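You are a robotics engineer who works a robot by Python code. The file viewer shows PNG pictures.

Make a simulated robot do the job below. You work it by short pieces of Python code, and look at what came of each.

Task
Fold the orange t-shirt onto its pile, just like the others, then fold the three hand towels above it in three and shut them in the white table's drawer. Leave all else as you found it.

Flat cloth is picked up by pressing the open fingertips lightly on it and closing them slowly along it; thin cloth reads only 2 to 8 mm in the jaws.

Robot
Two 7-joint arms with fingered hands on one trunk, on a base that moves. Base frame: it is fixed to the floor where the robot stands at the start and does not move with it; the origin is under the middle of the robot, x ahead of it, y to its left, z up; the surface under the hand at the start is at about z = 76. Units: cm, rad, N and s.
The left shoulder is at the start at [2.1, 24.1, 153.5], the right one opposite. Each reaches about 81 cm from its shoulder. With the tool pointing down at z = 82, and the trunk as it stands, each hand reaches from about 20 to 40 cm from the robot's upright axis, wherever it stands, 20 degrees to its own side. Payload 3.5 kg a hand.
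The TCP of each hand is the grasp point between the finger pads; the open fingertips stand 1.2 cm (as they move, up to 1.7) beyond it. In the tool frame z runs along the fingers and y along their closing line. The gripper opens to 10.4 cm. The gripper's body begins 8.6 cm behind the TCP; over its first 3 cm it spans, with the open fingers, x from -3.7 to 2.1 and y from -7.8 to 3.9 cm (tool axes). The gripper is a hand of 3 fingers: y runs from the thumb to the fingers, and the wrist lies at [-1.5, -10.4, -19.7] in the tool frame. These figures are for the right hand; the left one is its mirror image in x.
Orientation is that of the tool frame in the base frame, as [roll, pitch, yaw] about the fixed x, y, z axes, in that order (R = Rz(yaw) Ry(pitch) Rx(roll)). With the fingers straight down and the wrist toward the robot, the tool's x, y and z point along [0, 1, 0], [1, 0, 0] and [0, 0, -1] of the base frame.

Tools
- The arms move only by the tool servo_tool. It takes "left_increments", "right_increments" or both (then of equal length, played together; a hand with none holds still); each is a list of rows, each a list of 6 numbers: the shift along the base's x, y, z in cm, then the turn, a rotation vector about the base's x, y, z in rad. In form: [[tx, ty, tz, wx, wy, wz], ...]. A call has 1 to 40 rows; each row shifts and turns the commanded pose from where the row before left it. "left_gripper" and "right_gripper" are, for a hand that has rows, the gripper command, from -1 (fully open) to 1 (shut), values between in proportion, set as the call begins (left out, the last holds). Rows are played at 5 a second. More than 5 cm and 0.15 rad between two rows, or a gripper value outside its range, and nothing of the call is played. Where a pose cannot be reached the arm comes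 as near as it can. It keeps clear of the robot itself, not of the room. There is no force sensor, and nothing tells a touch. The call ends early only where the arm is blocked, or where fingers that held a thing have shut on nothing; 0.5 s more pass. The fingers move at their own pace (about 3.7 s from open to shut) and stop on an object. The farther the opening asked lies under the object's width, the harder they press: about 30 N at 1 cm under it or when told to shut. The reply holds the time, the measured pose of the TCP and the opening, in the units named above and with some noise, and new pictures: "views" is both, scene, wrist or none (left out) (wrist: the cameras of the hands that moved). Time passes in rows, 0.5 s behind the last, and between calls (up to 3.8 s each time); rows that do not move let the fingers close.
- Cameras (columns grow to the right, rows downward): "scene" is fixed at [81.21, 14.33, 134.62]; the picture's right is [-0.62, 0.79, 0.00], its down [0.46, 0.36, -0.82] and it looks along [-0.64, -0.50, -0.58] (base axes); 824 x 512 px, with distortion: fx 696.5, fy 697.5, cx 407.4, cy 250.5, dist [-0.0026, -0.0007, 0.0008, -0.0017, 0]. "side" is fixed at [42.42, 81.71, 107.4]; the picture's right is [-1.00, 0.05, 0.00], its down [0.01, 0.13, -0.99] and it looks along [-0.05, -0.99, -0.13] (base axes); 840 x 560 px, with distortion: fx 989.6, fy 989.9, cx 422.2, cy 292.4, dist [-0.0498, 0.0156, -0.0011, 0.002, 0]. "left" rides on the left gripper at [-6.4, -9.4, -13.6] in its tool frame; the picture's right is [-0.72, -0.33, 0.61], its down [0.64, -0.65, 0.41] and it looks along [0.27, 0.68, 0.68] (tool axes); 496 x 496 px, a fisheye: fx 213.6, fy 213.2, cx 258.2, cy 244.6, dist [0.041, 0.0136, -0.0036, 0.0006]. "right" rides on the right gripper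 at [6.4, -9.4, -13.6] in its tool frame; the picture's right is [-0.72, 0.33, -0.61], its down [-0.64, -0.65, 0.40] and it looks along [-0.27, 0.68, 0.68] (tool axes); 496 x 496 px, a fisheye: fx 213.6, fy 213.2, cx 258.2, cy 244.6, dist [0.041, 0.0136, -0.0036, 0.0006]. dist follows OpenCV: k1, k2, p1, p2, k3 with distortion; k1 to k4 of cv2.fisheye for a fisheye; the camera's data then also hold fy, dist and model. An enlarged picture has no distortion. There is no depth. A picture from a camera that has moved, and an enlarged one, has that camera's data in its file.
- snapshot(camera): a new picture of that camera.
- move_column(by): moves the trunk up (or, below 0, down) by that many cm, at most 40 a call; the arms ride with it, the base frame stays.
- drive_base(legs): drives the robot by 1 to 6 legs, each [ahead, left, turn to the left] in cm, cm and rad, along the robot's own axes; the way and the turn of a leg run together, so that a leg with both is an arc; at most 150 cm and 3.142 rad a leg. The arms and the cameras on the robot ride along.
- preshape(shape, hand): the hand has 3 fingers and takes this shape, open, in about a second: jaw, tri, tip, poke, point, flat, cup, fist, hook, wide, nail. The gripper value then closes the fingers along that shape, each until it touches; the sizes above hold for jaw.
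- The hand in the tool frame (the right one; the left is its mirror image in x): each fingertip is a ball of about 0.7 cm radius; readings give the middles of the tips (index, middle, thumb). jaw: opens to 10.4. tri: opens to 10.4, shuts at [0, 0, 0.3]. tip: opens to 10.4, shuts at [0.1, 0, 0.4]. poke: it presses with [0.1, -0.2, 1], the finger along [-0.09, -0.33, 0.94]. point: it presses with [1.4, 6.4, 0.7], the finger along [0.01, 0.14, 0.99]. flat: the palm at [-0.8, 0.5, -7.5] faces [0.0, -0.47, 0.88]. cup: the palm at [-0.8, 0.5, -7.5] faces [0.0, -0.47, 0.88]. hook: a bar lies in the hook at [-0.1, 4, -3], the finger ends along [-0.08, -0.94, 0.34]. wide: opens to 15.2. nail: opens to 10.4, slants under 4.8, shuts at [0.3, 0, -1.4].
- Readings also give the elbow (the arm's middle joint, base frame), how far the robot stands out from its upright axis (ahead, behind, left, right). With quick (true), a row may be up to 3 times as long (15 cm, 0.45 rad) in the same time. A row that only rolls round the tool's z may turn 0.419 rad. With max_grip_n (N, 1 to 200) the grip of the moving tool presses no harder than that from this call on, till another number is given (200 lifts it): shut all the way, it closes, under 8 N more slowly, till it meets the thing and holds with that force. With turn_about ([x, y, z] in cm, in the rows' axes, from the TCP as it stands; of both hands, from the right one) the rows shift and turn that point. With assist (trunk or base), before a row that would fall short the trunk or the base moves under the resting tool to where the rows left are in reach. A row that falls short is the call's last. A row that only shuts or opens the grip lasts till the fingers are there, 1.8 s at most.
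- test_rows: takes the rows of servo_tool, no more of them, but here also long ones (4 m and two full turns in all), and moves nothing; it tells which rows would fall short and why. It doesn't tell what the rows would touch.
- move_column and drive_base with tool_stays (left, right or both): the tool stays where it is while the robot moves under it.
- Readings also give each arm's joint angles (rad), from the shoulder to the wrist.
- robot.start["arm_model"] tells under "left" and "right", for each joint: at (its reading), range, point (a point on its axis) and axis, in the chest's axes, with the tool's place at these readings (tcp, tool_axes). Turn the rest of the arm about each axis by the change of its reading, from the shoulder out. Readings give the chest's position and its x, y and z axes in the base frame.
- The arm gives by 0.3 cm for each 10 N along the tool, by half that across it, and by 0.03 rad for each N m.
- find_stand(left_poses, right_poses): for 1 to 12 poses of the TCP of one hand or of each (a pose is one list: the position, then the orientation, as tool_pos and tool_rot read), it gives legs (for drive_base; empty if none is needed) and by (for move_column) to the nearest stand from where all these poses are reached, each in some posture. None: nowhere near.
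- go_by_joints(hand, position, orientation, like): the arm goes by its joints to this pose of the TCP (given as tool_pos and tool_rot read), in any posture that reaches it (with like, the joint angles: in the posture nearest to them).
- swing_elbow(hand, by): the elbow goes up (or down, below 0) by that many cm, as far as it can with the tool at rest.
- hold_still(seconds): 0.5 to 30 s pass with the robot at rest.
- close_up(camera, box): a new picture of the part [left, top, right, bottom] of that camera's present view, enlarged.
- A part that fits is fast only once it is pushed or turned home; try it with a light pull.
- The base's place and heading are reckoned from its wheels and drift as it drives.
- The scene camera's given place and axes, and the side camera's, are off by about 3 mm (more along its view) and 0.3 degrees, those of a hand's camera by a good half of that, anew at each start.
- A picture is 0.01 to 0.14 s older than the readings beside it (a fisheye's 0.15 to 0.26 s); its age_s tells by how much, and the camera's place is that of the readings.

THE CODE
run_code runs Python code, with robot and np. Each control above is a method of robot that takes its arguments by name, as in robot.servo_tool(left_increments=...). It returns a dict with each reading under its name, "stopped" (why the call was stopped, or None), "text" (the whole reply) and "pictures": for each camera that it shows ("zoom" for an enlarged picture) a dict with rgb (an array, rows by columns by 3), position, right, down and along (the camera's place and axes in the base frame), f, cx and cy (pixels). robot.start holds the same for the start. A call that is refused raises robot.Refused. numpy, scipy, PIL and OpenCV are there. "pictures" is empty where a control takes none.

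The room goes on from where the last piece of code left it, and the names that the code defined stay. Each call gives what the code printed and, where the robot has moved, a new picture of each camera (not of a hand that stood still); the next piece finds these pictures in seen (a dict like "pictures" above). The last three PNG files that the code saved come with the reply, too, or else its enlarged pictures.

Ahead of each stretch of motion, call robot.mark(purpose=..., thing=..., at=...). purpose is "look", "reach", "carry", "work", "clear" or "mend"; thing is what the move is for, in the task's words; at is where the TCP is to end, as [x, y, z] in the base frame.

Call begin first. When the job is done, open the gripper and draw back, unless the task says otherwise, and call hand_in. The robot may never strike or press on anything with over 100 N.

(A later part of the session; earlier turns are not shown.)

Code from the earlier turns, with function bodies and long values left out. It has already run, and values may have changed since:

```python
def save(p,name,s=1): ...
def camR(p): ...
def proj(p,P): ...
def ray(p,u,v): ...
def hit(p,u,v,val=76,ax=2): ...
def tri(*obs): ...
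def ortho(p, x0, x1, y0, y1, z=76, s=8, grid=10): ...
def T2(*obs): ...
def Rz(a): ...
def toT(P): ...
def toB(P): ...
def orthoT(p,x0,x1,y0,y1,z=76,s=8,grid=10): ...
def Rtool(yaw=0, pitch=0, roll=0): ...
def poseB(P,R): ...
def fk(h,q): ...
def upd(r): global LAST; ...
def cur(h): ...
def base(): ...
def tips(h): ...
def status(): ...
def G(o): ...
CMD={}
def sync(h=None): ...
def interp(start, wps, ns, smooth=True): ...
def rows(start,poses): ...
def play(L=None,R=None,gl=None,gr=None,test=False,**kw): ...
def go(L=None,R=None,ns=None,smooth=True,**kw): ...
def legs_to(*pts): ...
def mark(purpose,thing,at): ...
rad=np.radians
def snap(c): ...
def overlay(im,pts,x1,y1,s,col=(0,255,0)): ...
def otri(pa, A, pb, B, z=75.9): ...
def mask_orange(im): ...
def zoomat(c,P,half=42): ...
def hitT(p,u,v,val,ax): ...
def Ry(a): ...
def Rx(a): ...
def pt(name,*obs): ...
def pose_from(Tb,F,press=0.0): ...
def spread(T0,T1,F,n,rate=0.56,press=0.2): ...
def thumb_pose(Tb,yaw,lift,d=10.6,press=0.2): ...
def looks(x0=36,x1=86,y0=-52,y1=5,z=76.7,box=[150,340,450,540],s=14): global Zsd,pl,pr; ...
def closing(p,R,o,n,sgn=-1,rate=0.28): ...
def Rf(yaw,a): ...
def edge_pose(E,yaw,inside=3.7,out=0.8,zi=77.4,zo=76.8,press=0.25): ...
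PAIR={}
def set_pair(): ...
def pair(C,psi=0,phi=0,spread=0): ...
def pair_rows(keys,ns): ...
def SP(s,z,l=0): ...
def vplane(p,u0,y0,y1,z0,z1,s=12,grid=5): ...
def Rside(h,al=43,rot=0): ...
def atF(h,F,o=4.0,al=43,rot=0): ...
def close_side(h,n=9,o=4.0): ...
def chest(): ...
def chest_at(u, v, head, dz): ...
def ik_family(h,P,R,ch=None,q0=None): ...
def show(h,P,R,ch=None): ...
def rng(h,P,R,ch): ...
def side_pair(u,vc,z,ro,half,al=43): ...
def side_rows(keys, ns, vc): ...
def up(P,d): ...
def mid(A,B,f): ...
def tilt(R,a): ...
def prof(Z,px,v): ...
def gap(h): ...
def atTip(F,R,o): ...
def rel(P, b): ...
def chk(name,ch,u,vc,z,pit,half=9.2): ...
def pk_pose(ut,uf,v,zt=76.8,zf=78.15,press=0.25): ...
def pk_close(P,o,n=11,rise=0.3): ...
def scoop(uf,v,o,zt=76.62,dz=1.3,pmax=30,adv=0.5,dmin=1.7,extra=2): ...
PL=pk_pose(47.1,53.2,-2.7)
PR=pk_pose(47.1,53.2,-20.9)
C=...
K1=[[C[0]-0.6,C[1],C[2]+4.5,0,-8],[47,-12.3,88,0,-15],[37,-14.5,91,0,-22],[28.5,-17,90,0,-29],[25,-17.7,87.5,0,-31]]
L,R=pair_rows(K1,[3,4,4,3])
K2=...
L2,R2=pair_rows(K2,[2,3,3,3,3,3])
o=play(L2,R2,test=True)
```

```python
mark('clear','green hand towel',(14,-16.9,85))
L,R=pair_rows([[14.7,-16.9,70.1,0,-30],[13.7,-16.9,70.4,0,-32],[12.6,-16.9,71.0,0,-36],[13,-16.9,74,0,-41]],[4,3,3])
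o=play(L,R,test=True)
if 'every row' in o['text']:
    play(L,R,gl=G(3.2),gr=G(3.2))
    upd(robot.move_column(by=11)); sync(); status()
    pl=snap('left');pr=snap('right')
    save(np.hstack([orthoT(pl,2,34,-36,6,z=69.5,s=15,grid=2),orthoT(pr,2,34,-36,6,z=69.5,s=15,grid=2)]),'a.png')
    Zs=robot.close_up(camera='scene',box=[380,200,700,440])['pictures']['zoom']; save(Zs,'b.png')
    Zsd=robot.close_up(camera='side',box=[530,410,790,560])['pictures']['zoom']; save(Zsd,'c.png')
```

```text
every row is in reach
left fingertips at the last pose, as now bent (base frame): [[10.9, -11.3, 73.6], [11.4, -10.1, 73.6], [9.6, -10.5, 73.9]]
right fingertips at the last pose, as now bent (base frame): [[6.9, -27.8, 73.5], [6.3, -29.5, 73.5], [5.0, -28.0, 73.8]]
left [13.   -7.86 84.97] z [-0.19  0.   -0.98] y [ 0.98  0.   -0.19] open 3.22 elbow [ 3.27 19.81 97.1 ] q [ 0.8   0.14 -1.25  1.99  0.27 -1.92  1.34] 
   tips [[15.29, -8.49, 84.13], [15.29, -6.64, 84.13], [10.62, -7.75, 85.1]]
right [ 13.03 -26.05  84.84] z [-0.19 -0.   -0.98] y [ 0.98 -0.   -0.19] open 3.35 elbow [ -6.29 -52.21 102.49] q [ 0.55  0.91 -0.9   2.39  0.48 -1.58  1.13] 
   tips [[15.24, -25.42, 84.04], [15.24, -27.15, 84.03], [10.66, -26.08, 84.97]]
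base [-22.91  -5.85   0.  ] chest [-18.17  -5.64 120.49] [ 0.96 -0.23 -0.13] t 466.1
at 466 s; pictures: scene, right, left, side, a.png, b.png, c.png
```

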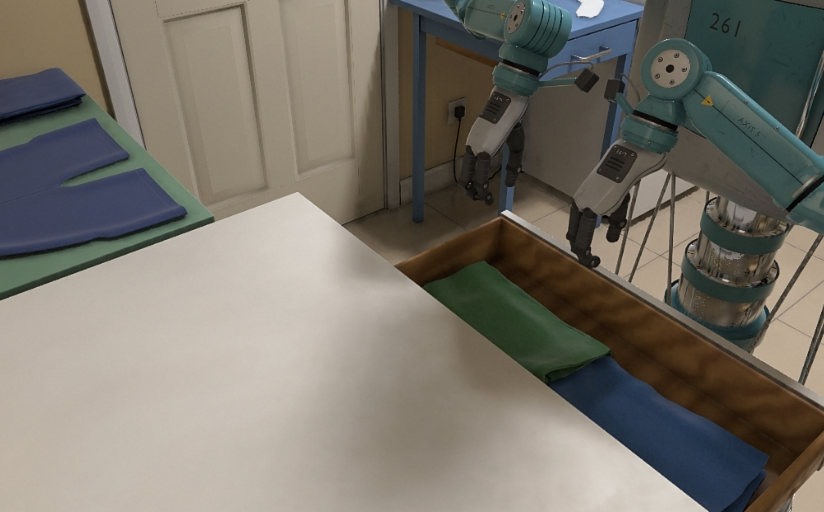

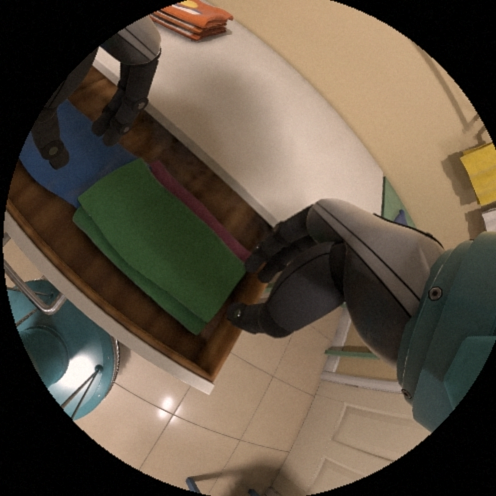

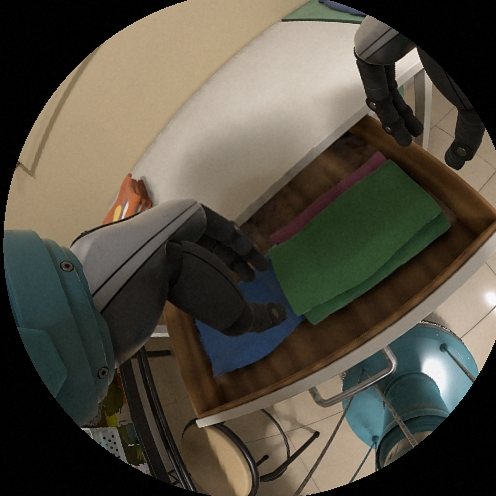

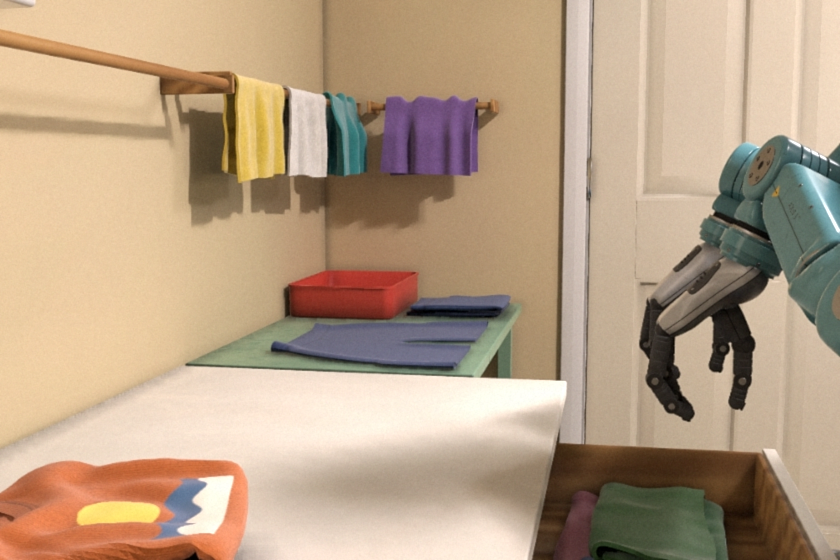

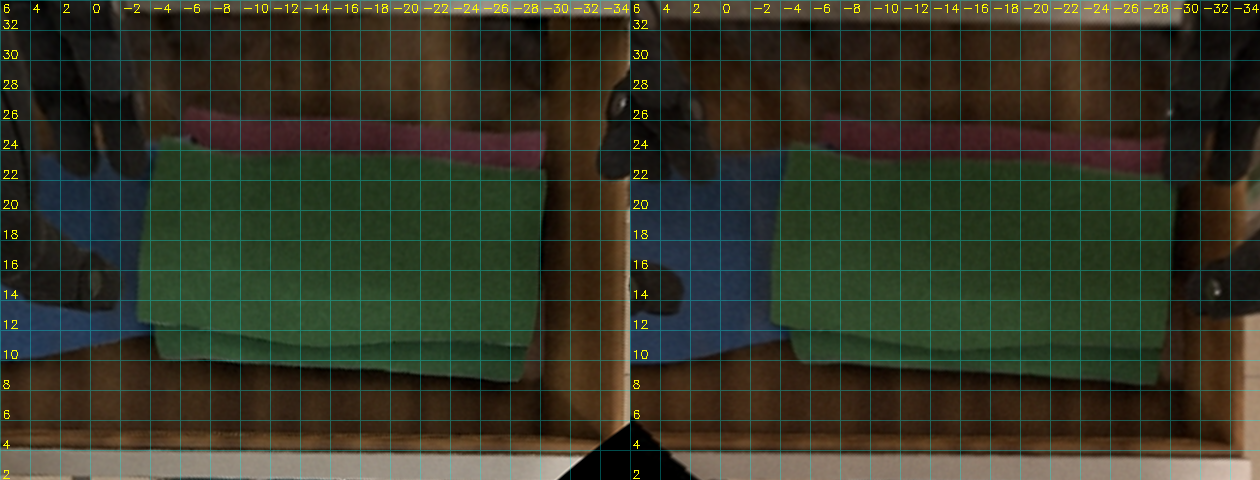

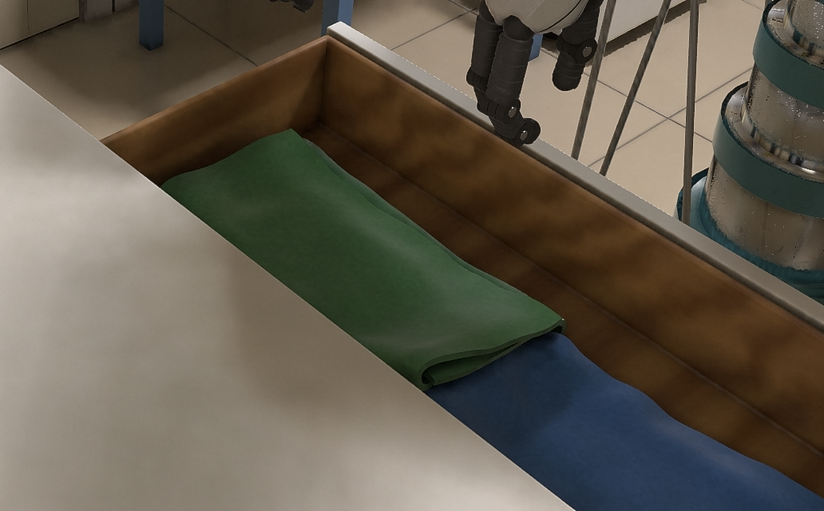

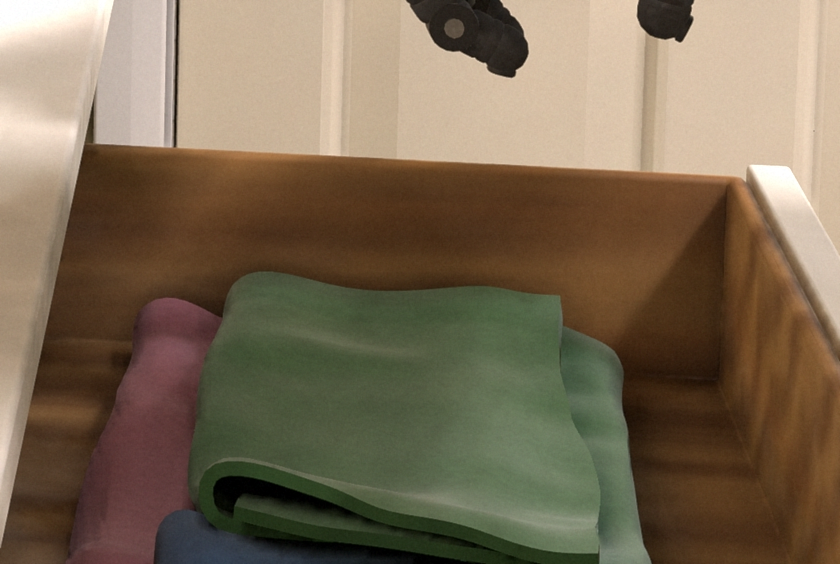

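```python
print(status())
a=robot.snapshot(camera='scene'); b=robot.snapshot(camera='side')
from PIL import Image
Image.fromarray(a['pictures']['scene']['rgb']).save('/tmp/sc.png')
Image.fromarray(b['pictures']['side']['rgb']).save('/tmp/sd.png')
z=robot.close_up(camera='side',box=[480,380,800,560])
Zs=z['pictures']['zoom']
Image.fromarray(Zs['rgb']).save('/tmp/z.png')
```

```text
left [13.   -7.86 84.97] z [-0.19  0.   -0.98] y [ 0.98  0.   -0.19] open 3.22 elbow [ 3.27 19.81 97.1 ] q [ 0.8   0.14 -1.25  1.99  0.27 -1.92  1.34] 
   tips [[15.29, -8.49, 84.13], [15.29, -6.64, 84.13], [10.62, -7.75, 85.1]]
right [ 13.03 -26.05  84.84] z [-0.19 -0.   -0.98] y [ 0.98 -0.   -0.19] open 3.35 elbow [ -6.29 -52.21 102.49] q [ 0.55  0.91 -0.9   2.39  0.48 -1.58  1.13] 
   tips [[15.24, -25.42, 84.04], [15.24, -27.15, 84.03], [10.66, -26.08, 84.97]]
base [-22.91  -5.85   0.  ] chest [-18.17  -5.64 120.49] [ 0.96 -0.23 -0.13] t 466.1
None
at 466 s; pictures: sc.png, sd.png, z.png
```

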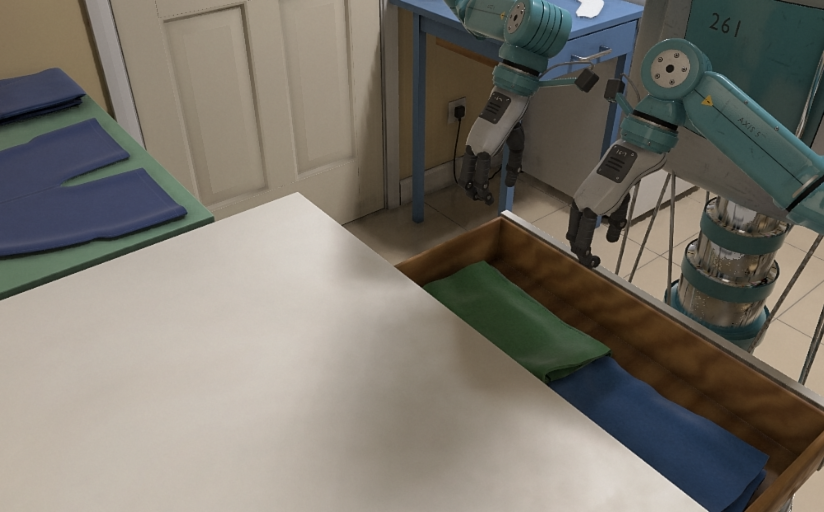

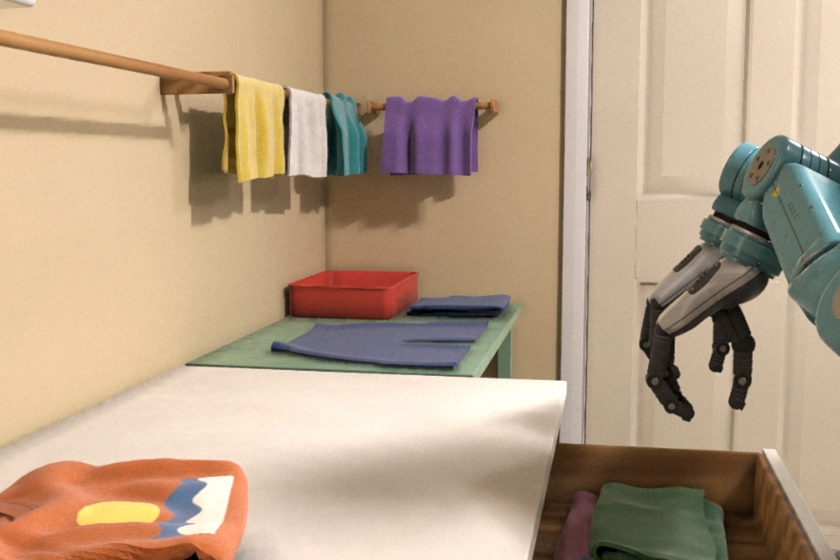

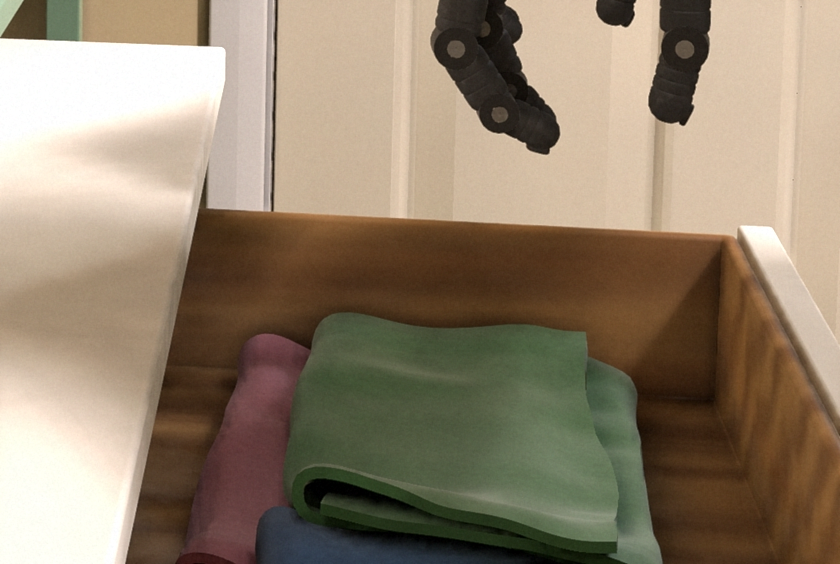

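```python
for px in [(330,465),(340,313),(585,333),(615,545)]:
    print(px, [np.round(hitT(Zs,px[0],px[1],v,1),1) for v in (-3.7,-30)])
print('side wall top', np.round(hitT(Zs,400,218,-31.5,1),1))
print(CMD['right'][0],CMD['left'][0])
R20=Rtool(0,rad(20))
wp=[((2,-26.5,80),Rtool(0,rad(5))),((-3.5,-26.5,75),Rtool(0,rad(16))),((-3,-26.5,67.5),R20)]
go(None,wp,[4,3,3],test=True)
wp2=wp+[((24.4,-26.5,67.5),R20)]
go(None,wp2,[4,3,3,12],test=True)
```

```text
(330, 465) [array([21.2, -3.7, 71.6]), array([ 20.9, -30. ,  61.5])]
(340, 313) [array([21. , -3.7, 77.5]), array([ 20.7, -30. ,  69. ])]
(585, 333) [array([12.3, -3.7, 77.2]), array([  9.5, -30. ,  68.7])]
(615, 545) [array([11. , -3.7, 69.3]), array([  7.8, -30. ,  58.6])]
side wall top [ 18.  -31.5  73.3]
[ 13.03 -26.05  84.84] [13.   -7.86 84.97]
right hand would fall short: row 2, 3, 4, 5, 6 (row 2: joint 4 at its end (1 is at the shoulder); short by 2.5 cm and 0.052 rad; another posture of the arm reaches the last pose; with assist the robot looks for a place from which the rows are in reach)
right fingertips at the last pose, as now bent (base frame): [[-6.8, -25.0, 68.0], [-7.2, -26.6, 68.0], [-11.3, -24.5, 66.5]]
right hand would fall short: row 2, 3, 4, 5, 6 (row 2: joint 4 at its end (1 is at the shoulder); short by 2.5 cm and 0.052 rad; another posture of the arm reaches the last pose; with assist the robot looks for a place from which the rows are in reach)
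right fingertips at the last pose, as now bent (base frame): [[19.9, -31.4, 68.0], [19.5, -33.1, 68.0], [15.4, -30.9, 66.5]]
at 466 s; pictures: scene, side
```

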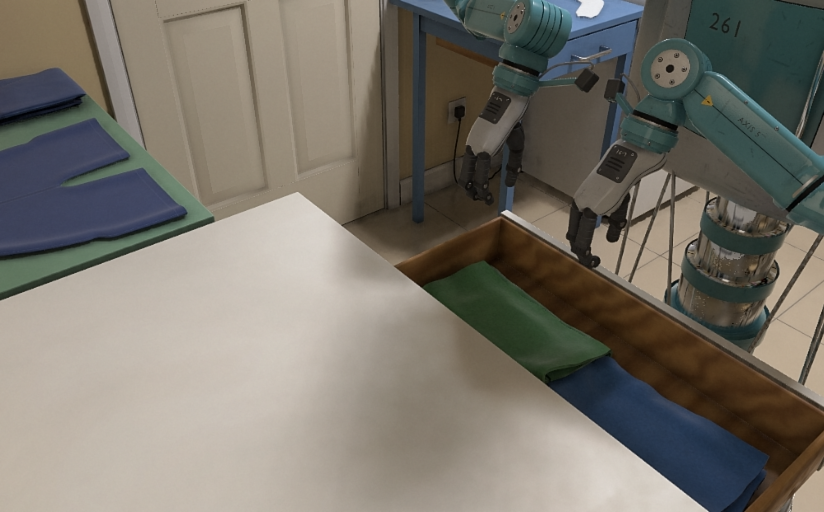

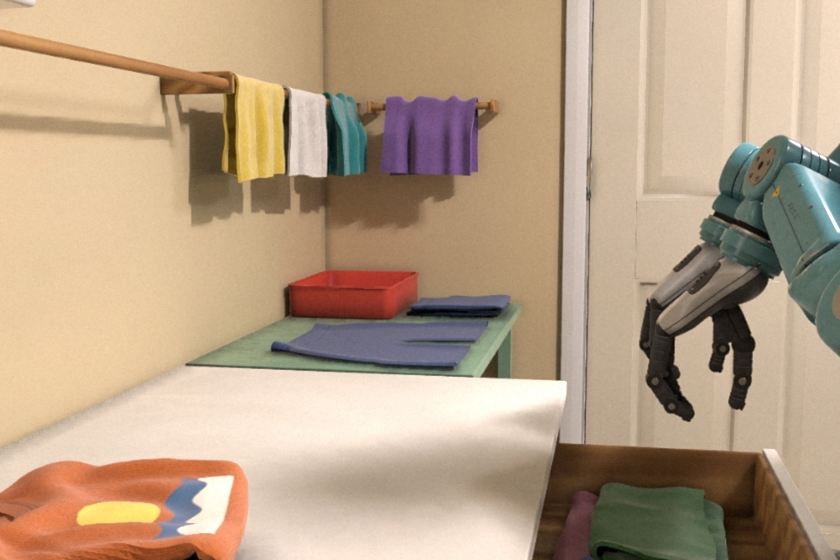

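```python
for v in (-26.5,-28.5):
    wp=[((9,v,78.5),Rtool(0,rad(3))),((2.5,v,76.8),Rtool(0,rad(15))),((-3.0,v,74.5),R20),((-3.2,v,67.5),R20)]
    ns=[3,3,3,3]
    print('v',v)
    go(None,wp,ns,test=True)
    go(None,wp+[((24.4,v,67.5),R20)],ns+[12],test=True)
```

```text
v -26.5
every row is in reach
right fingertips at the last pose, as now bent (base frame): [[-7.0, -25.0, 68.0], [-7.4, -26.6, 68.0], [-11.5, -24.5, 66.5]]
every row is in reach
right fingertips at the last pose, as now bent (base frame): [[19.8, -31.4, 68.0], [19.4, -33.0, 68.0], [15.4, -30.9, 66.5]]
v -28.5
every row is in reach
right fingertips at the last pose, as now bent (base frame): [[-7.5, -26.9, 68.0], [-7.9, -28.6, 68.0], [-11.9, -26.4, 66.5]]
every row is in reach
right fingertips at the last pose, as now bent (base frame): [[19.4, -33.3, 68.0], [19.0, -35.0, 68.0], [14.9, -32.9, 66.5]]
at 466 s; pictures: scene, side
```

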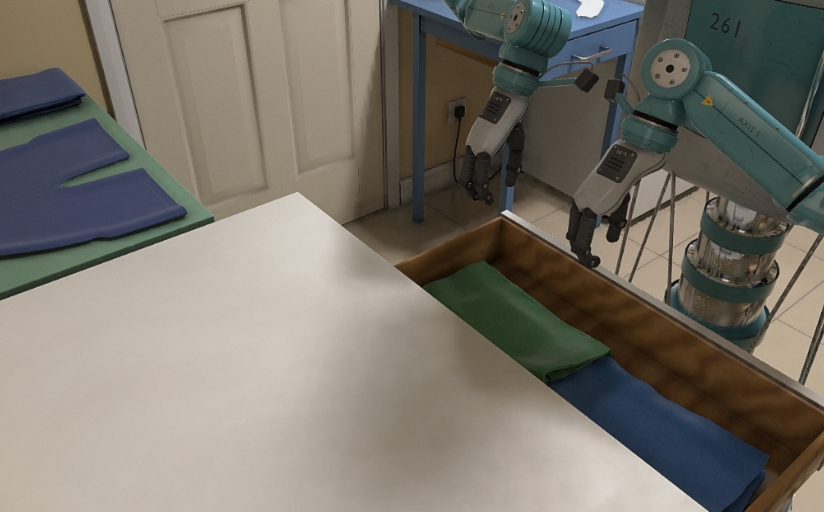

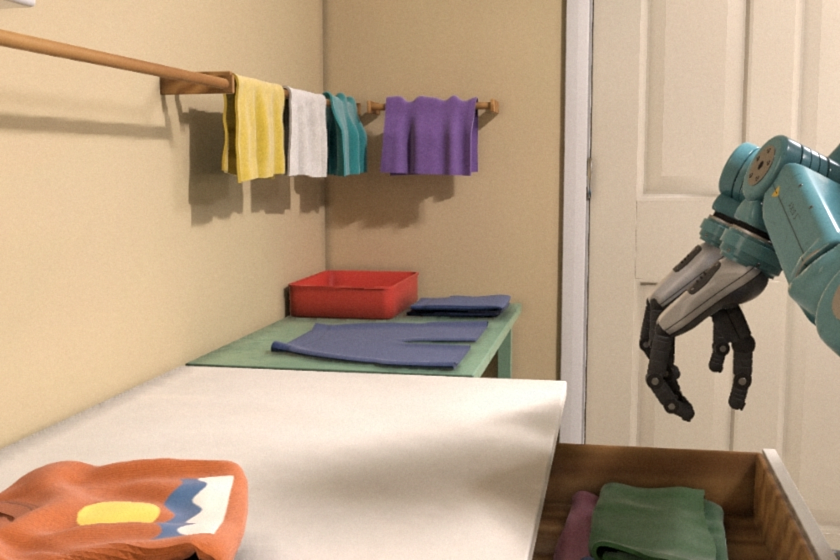

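```python
v=-26.0
wp=[((9,v,78.7),Rtool(0,rad(3))),((2.5,v,77.0),Rtool(0,rad(15))),((-3.1,v,74.7),R20),((-3.0,v,67.5),R20)]
o=go(None,wp,[3,3,3,3],test=True)
assert 'every row' in o['text']
mark('reach',"white table's drawer",(-3.0,v,67.5))
r=go(None,wp,[3,3,3,3],gr=G(0.3))
status()
```

```text
every row is in reach
right fingertips at the last pose, as now bent (base frame): [[-6.7, -24.5, 68.0], [-7.1, -26.2, 68.0], [-11.1, -24.1, 66.5]]
left [12.97 -7.86 85.03] z [-0.19  0.   -0.98] y [ 0.98  0.   -0.19] open 3.22 elbow [ 3.36 19.83 97.2 ] q [ 0.8   0.14 -1.26  1.99  0.27 -1.92  1.34] 
   tips [[15.26, -8.48, 84.2], [15.26, -6.63, 84.19], [10.58, -7.75, 85.16]]
right [ -3.07 -25.94  67.6 ] z [ 0.34  0.   -0.94] y [0.94 0.   0.34] open 0.32 elbow [-22.08 -50.24  98.8 ] q [-0.17  0.84 -1.3   1.93 -1.21 -1.2   1.96] 
   tips [[-2.03, -25.31, 67.51], [-2.15, -26.95, 67.56], [-3.77, -25.99, 67.08]]
base [-22.92  -5.85   0.  ] chest [-18.21  -5.64 120.53] [ 0.96 -0.23 -0.13] t 469.0
at 469 s; pictures: scene, right, side
```

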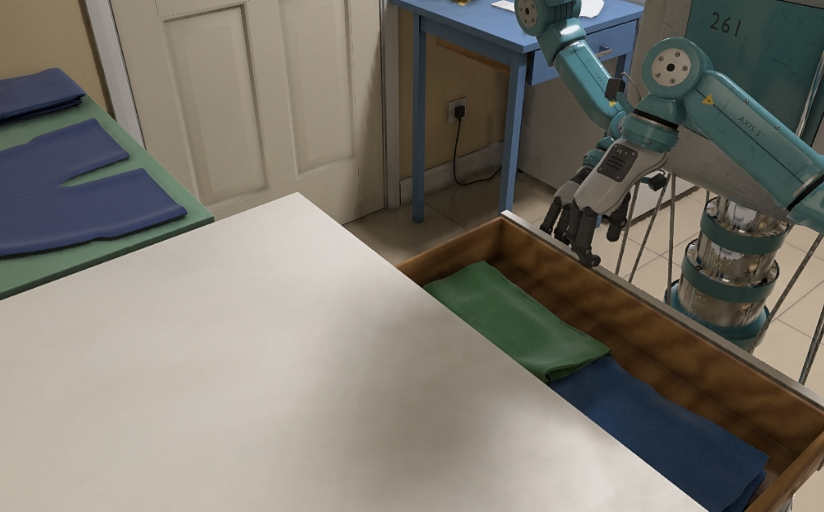

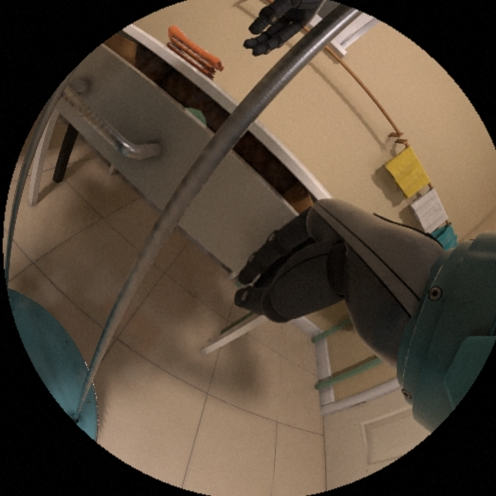

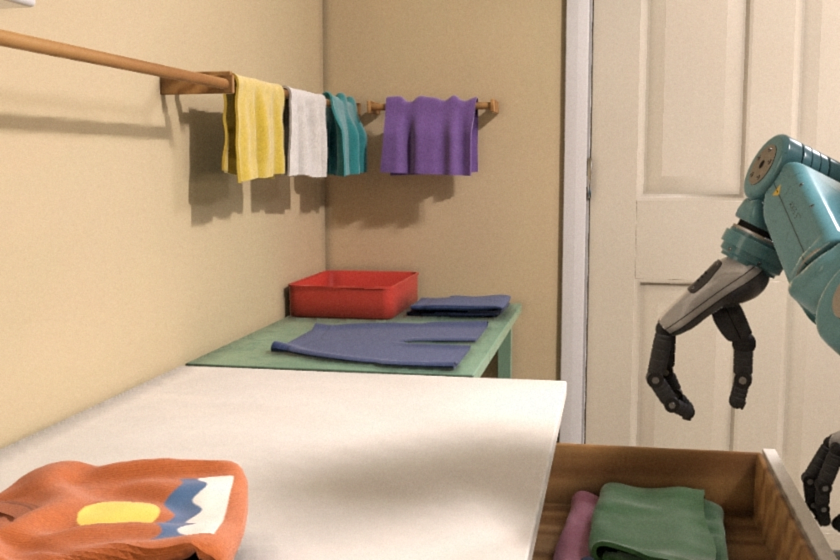

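```python
us=[-2.0,-0.8,0.6,2.4,4.5,6.7,8.9,11.1,13.3,15.5,17.6,19.5,21.1,22.3,23.0]
Rr=[(np.array([u,v,67.5]),R20) for u in us]
o=play(None,Rr,test=True)
assert 'every row' in o['text']
mark('work',"white table's drawer",(25.0,v,67.5))
r=play(None,Rr)
status()
z=robot.close_up(camera='side',box=[480,380,720,560]); Zs=z['pictures']['zoom']
Image.fromarray(Zs['rgb']).save('/tmp/z.png')
z=robot.close_up(camera='scene',box=[330,190,570,340]); Zc=z['pictures']['zoom']
Image.fromarray(Zc['rgb']).save('/tmp/z2.png')
pl=snap('left'); Image.fromarray(pl['rgb']).resize((992,992),Image.LANCZOS).save('/tmp/l.png')
```

```text
every row is in reach
right fingertips at the last pose, as now bent (base frame): [[17.3, -30.3, 67.5], [16.9, -31.9, 67.5], [15.5, -30.4, 67.0]]
left [12.94 -7.86 85.04] z [-0.19  0.   -0.98] y [ 0.98  0.   -0.19] open 3.22 elbow [ 3.36 19.83 97.1 ] q [ 0.8   0.14 -1.26  2.    0.27 -1.93  1.34] 
   tips [[15.23, -8.48, 84.21], [15.23, -6.63, 84.2], [10.55, -7.75, 85.17]]
right [ 22.92 -25.91  67.59] z [ 0.34  0.   -0.94] y [ 0.94 -0.    0.34] open 0.38 elbow [ -9.34 -46.36  95.9 ] q [ 0.35  0.67 -1.11  1.63 -0.61 -0.84  1.62] 
   tips [[23.97, -25.29, 67.5], [23.84, -26.93, 67.55], [22.22, -25.96, 67.07]]
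base [-22.92  -5.85   0.  ] chest [-18.21  -5.65 120.44] [ 0.96 -0.23 -0.13] t 472.6
at 473 s; pictures: scene, right, side, z.png, z2.png, l.png
```

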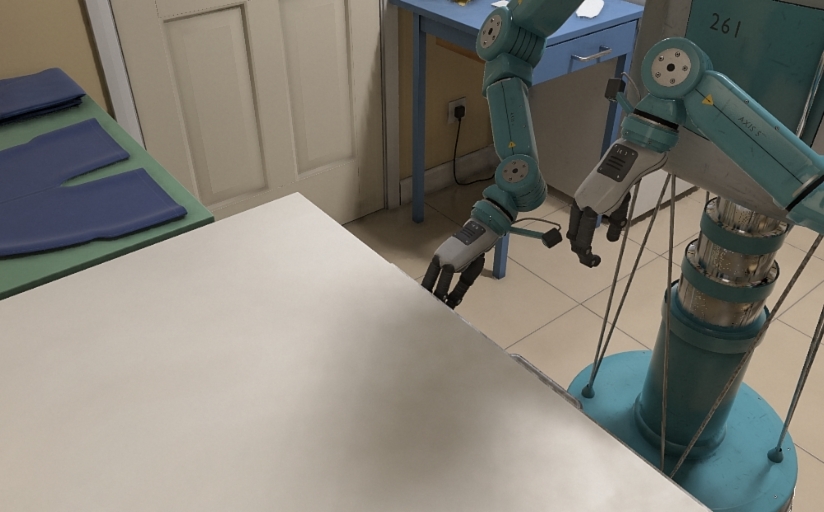

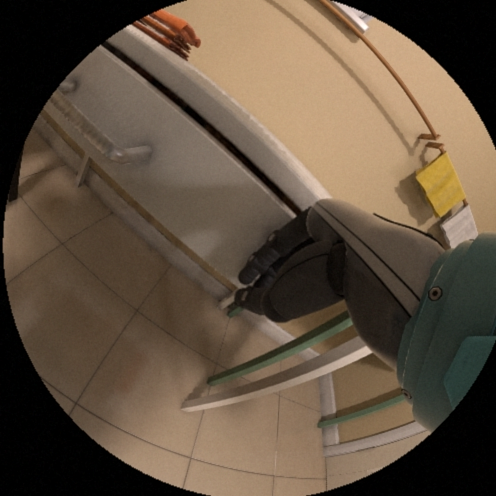

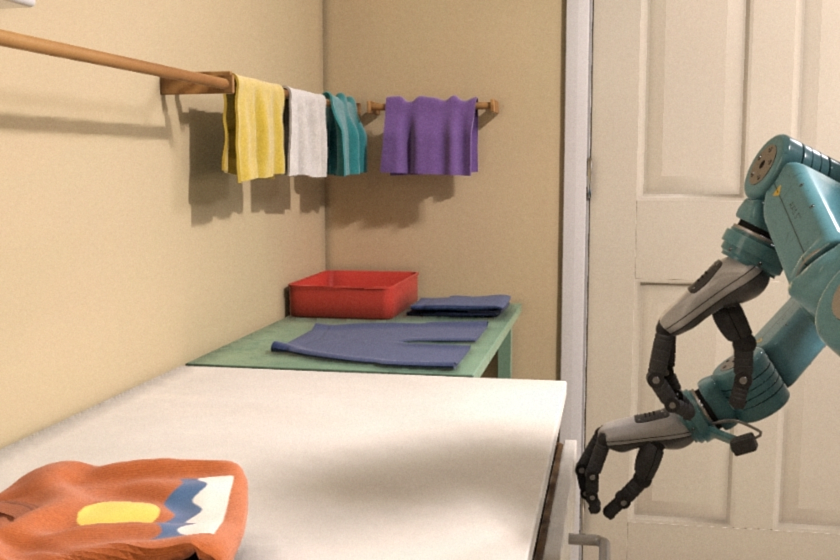

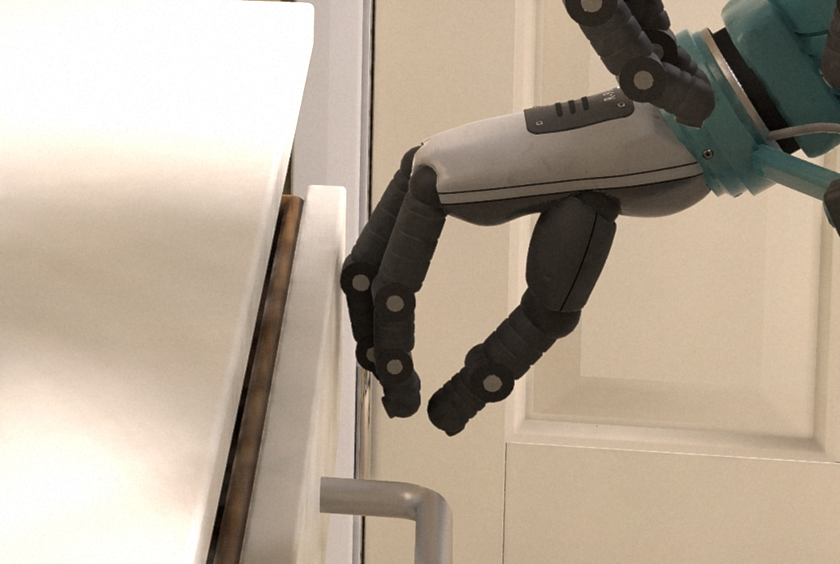

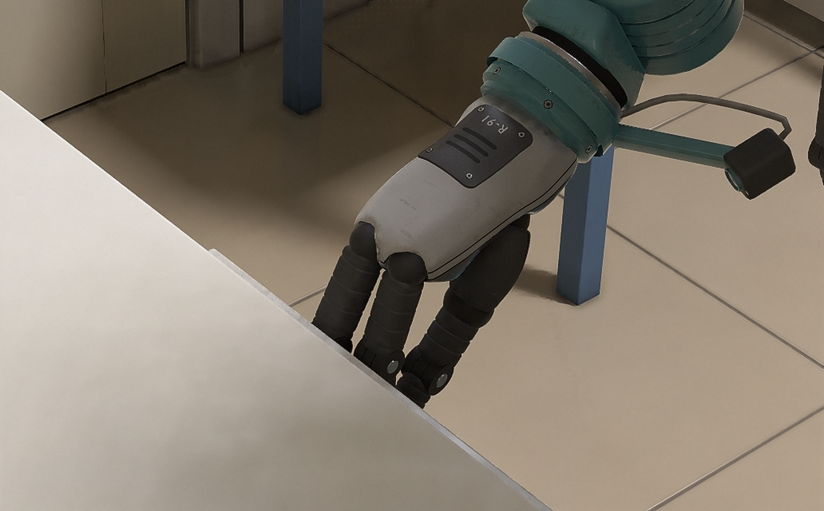

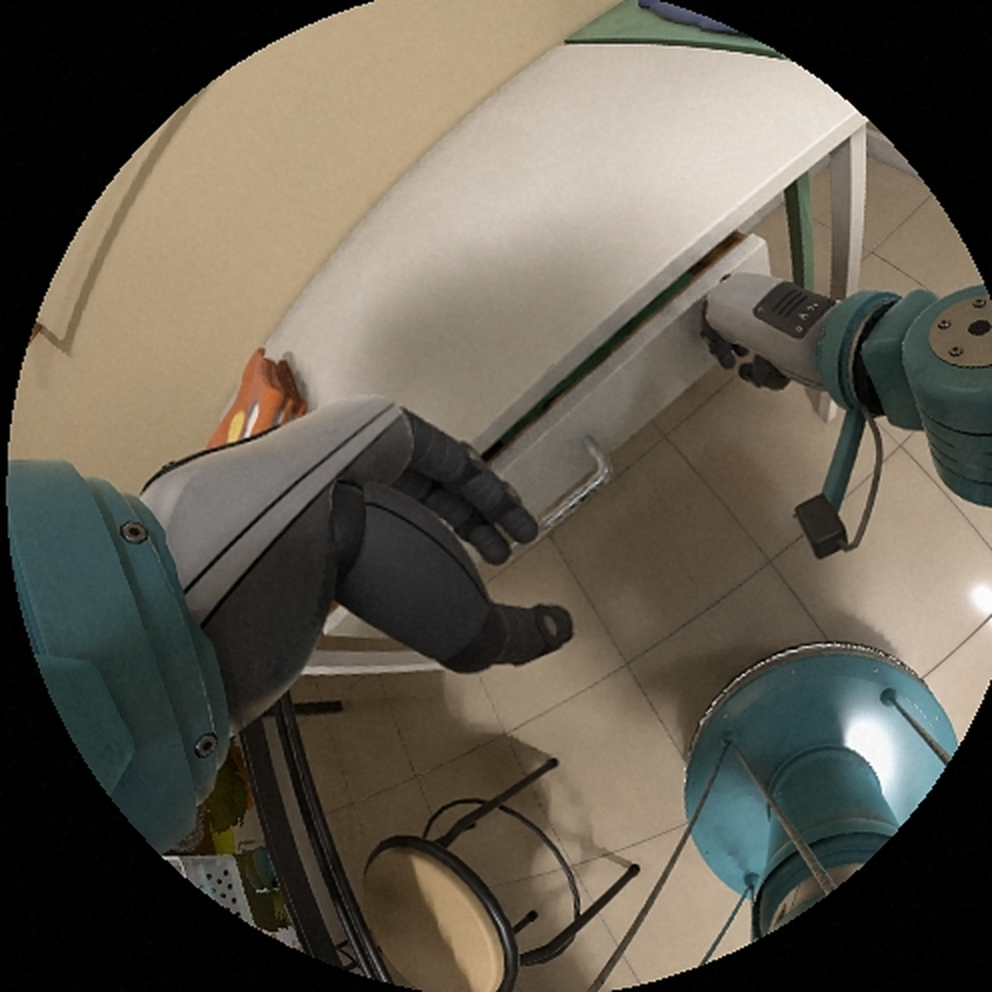

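```python
print('panel outer far corner',hitT(Zs,346,187,73.3,2),hitT(Zs,346,187,-33.4,1))
print('panel inner far corner',hitT(Zs,308,186,73.3,2),hitT(Zs,308,186,-33.4,1))
print('panel outer near',hitT(Zs,295,560,73.3,2))
for px in [(313,6),(296,130),(275,215),(240,370),(197,560)]:
    print('edge',px,hitT(Zs,px[0],px[1],75.75,2))
for px in [(313,40),(283,192),(208,560)]:
    print('edge low',px,hitT(Zs,px[0],px[1],73.8,2))
import glob,os
print(sorted(glob.glob('/tmp/*.png'),key=os.path.getmtime)[:40])
p0=robot.start['pictures']; print(p0.keys())
Image.fromarray(p0['side']['rgb'][380:560,480:720]).resize((840,630),Image.LANCZOS).save('/tmp/s0.png')
Image.fromarray(seen['side']['rgb'][380:560,480:720]).resize((840,630),Image.LANCZOS).save('/tmp/s1.png')
```

```text
panel outer far corner [ 24.91 -33.17  73.3 ] [ 24.91 -33.4   73.24]
panel inner far corner [ 26.43 -33.04  73.3 ] [ 26.44 -33.4   73.2 ]
panel outer near [25.25  5.81 73.3 ]
edge (313, 6) [ 27.15 -56.    75.75]
edge (296, 130) [ 26.93 -32.48  75.75]
edge (275, 215) [ 27.15 -20.14  75.75]
edge (240, 370) [27.36 -2.9  75.75]
edge (197, 560) [27.54 12.27 75.75]
edge low (313, 40) [ 27.16 -57.27  73.8 ]
edge low (283, 192) [ 27.31 -30.19  73.8 ]
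edge low (208, 560) [27.57  7.47 73.8 ]
['/tmp/sc.png', '/tmp/sd.png', '/tmp/z.png', '/tmp/z2.png', '/tmp/l.png']
dict_keys(['scene', 'right', 'left', 'side'])
at 473 s; pictures: s0.png, s1.png
```

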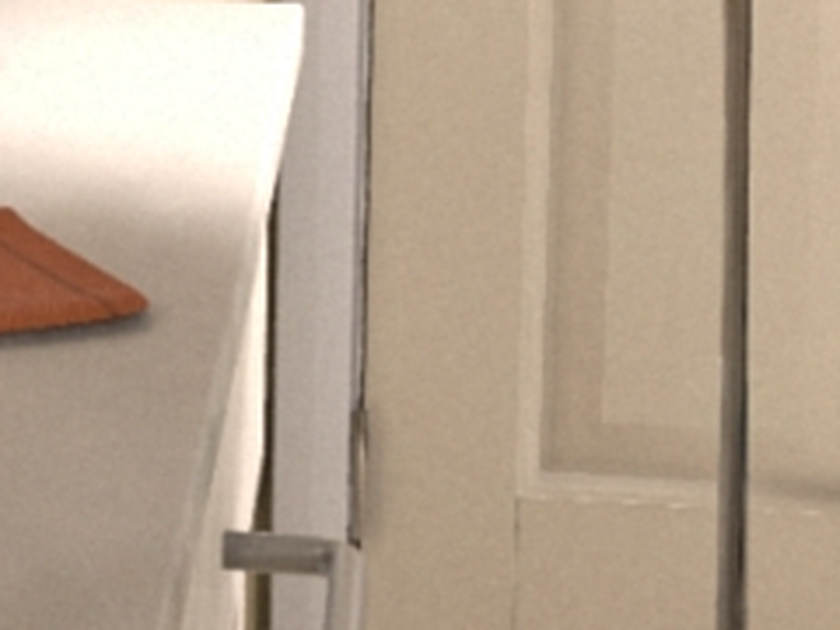

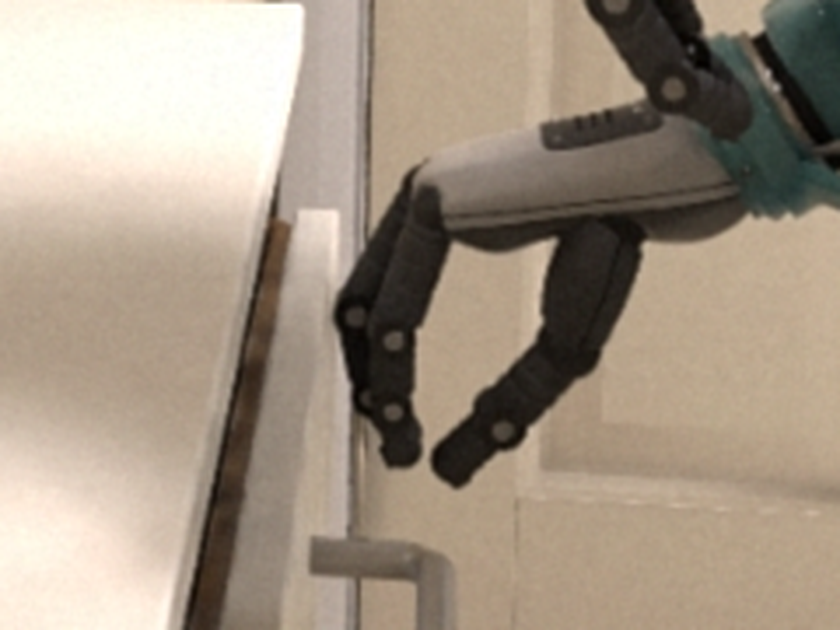

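```python
ps=seen['side']
def px(x,y): return (480+(x+0.5)/3.5-0.5,380+(y+0.5)/3.5-0.5)
print('handle post',hitT(p0['side'],*px(223,550),-11,1),hitT(ps,*px(311,553),-11,1))
print('far edge',hitT(p0['side'],*px(266,280),-33.3,1),hitT(ps,*px(336,280),-33.3,1))
Rr=[(np.array([u,v,67.5]),R20) for u in (23.7,24.5,25.2,25.65,25.95,26.05)]
r=play(None,Rr)
status()
z=robot.close_up(camera='side',box=[480,380,720,560]); Zs=z['pictures']['zoom']
Image.fromarray(Zs['rgb']).save('/tmp/z.png')
ps2=snap('side')
Image.fromarray(ps2['rgb'][380:560,480:720]).resize((840,630),Image.LANCZOS).save('/tmp/s1.png')
```

```text
handle post [ 27.67 -11.    68.82] [ 25.05 -11.    68.9 ]
far edge [ 27.52 -33.3   70.58] [ 25.01 -33.3   70.71]
left [12.89 -7.84 85.05] z [-0.19  0.   -0.98] y [ 0.98  0.   -0.19] open 3.22 elbow [ 3.36 19.83 97.1 ] q [ 0.8   0.14 -1.26  1.99  0.27 -1.93  1.34] 
   tips [[15.17, -8.46, 84.22], [15.18, -6.61, 84.21], [10.5, -7.73, 85.18]]
right [ 25.68 -25.89  67.65] z [ 0.35  0.   -0.94] y [ 0.94 -0.    0.35] open 0.34 elbow [ -7.48 -45.5   95.9 ] q [ 0.42  0.64 -1.12  1.55 -0.58 -0.8   1.61] 
   tips [[26.73, -25.26, 67.57], [26.27, -26.99, 67.59], [24.98, -25.94, 67.12]]
base [-22.92  -5.84   0.  ] chest [-18.29  -5.63 120.47] [ 0.96 -0.23 -0.13] t 474.2
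at 474 s; pictures: scene, right, side, z.png, s1.png
```

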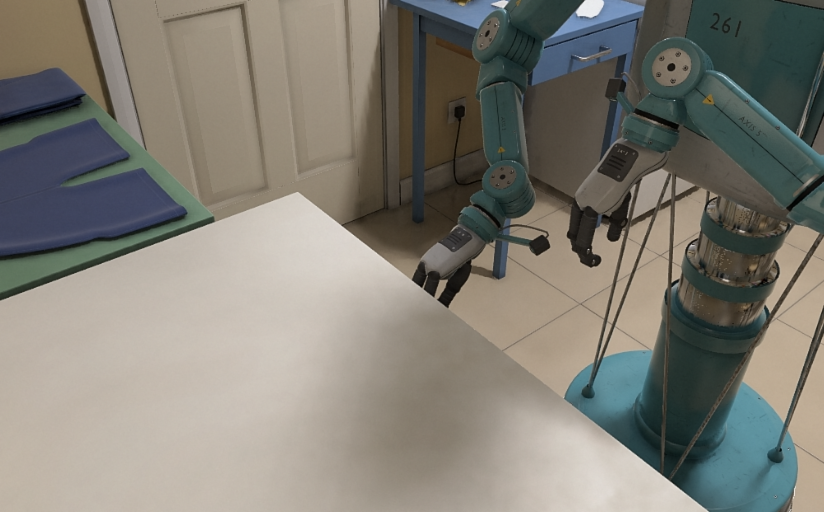

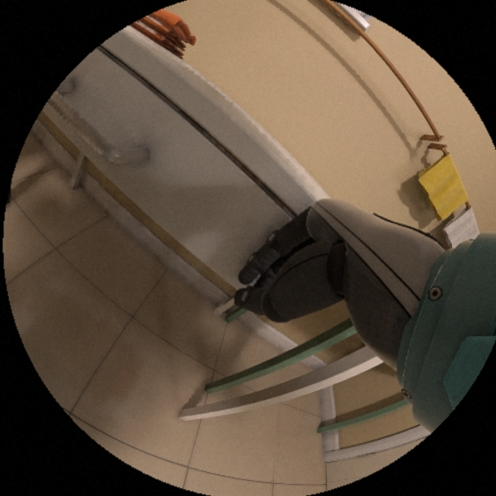

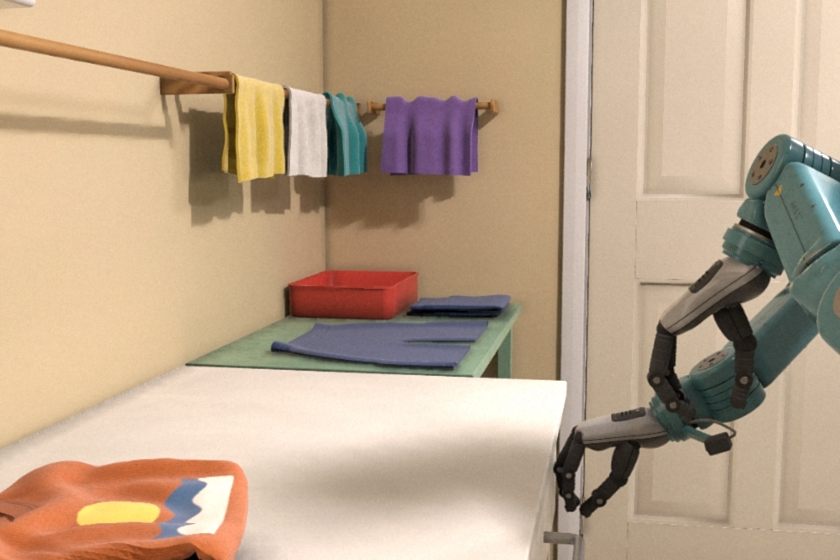

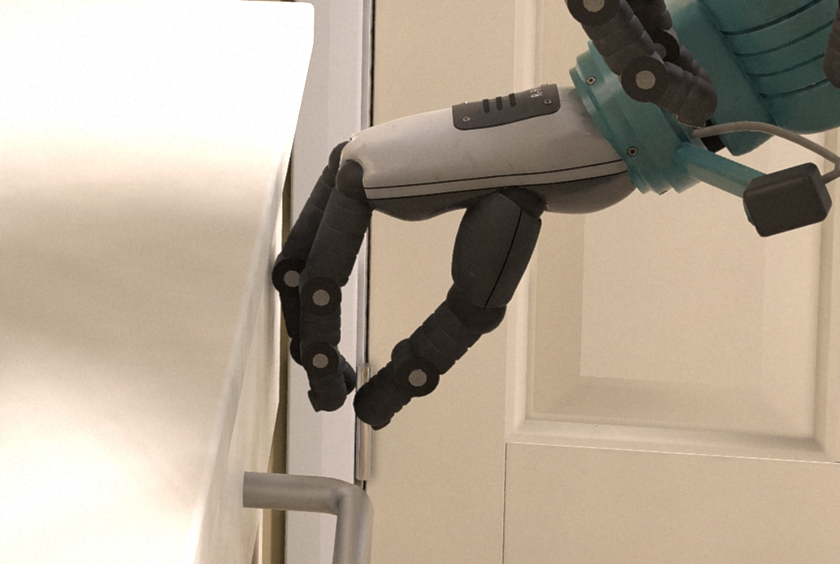

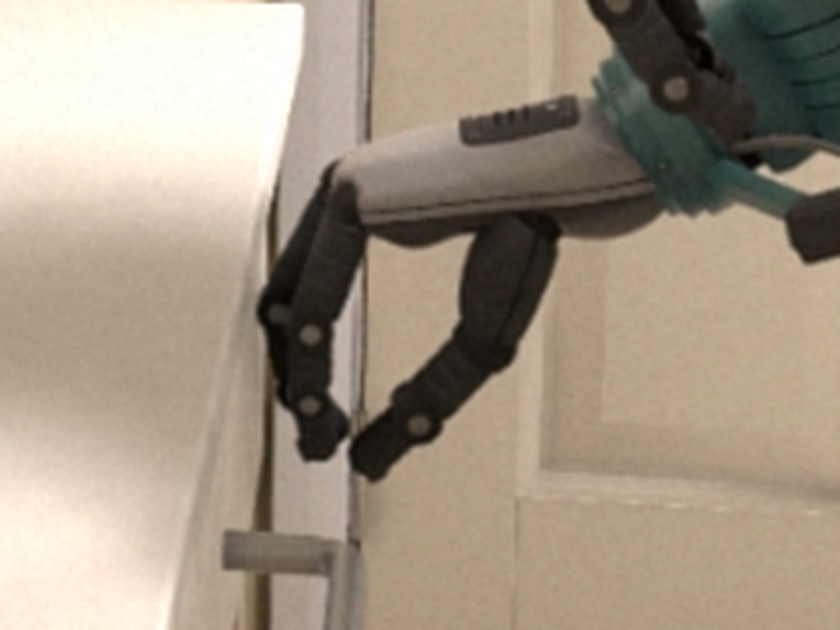

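```python
wpR=[((20,v,68.5),R20),((12,-27,75),Rtool(0,rad(10)))]
wpL=[up(CMD['left'],0),up(CMD['left'],0)]
o=go(wpL,wpR,[4,7],test=True)
assert 'fall short' not in o['text']
mark('clear',"white table's drawer",(12,-27,75))
r=go(wpL,wpR,[4,7],gl=-1,gr=-1)
status()
ps2=snap('side')
Image.fromarray(np.hstack([p0['side']['rgb'][380:560,480:720],ps2['rgb'][380:560,480:720]])).resize((1440,540),Image.LANCZOS).save('/tmp/s1.png')
Image.fromarray(np.vstack([p0['side']['rgb'],ps2['rgb']])).save('/tmp/s2.png')
Image.fromarray(np.vstack([p0['scene']['rgb'],snap('scene')['rgb']])).save('/tmp/s3.png')
```

```text
every row is in reach
left fingertips at the last pose, as now bent (base frame): [[12.8, -11.8, 84.2], [13.3, -10.0, 84.2], [8.4, -10.1, 85.2]]
right fingertips at the last pose, as now bent (base frame): [[6.4, -28.6, 74.9], [5.7, -30.2, 74.9], [4.5, -28.8, 74.7]]
left [12.96 -7.85 85.01] z [-0.19  0.   -0.98] y [ 0.98  0.   -0.19] open 9.79 elbow [ 3.36 19.83 97.2 ] q [ 0.8   0.14 -1.26  1.99  0.27 -1.92  1.34] 
   tips [[18.34, -8.46, 83.56], [18.64, -6.82, 83.47], [7.06, -7.83, 86.0]]
right [ 11.95 -26.98  75.09] z [ 0.17 -0.   -0.99] y [ 0.99 -0.    0.17] open 9.76 elbow [-12.72 -52.83 101.  ] q [ 0.25  0.96 -1.14  2.21 -0.36 -1.16  1.47] 
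   tips [[17.73, -26.41, 75.81], [17.82, -28.03, 75.68], [6.23, -26.94, 73.96]]
base [-22.92  -5.85   0.  ] chest [-18.2   -5.63 120.51] [ 0.96 -0.23 -0.13] t 477.0
at 479 s; pictures: scene, right, left, side, s1.png, s2.png, s3.png
```

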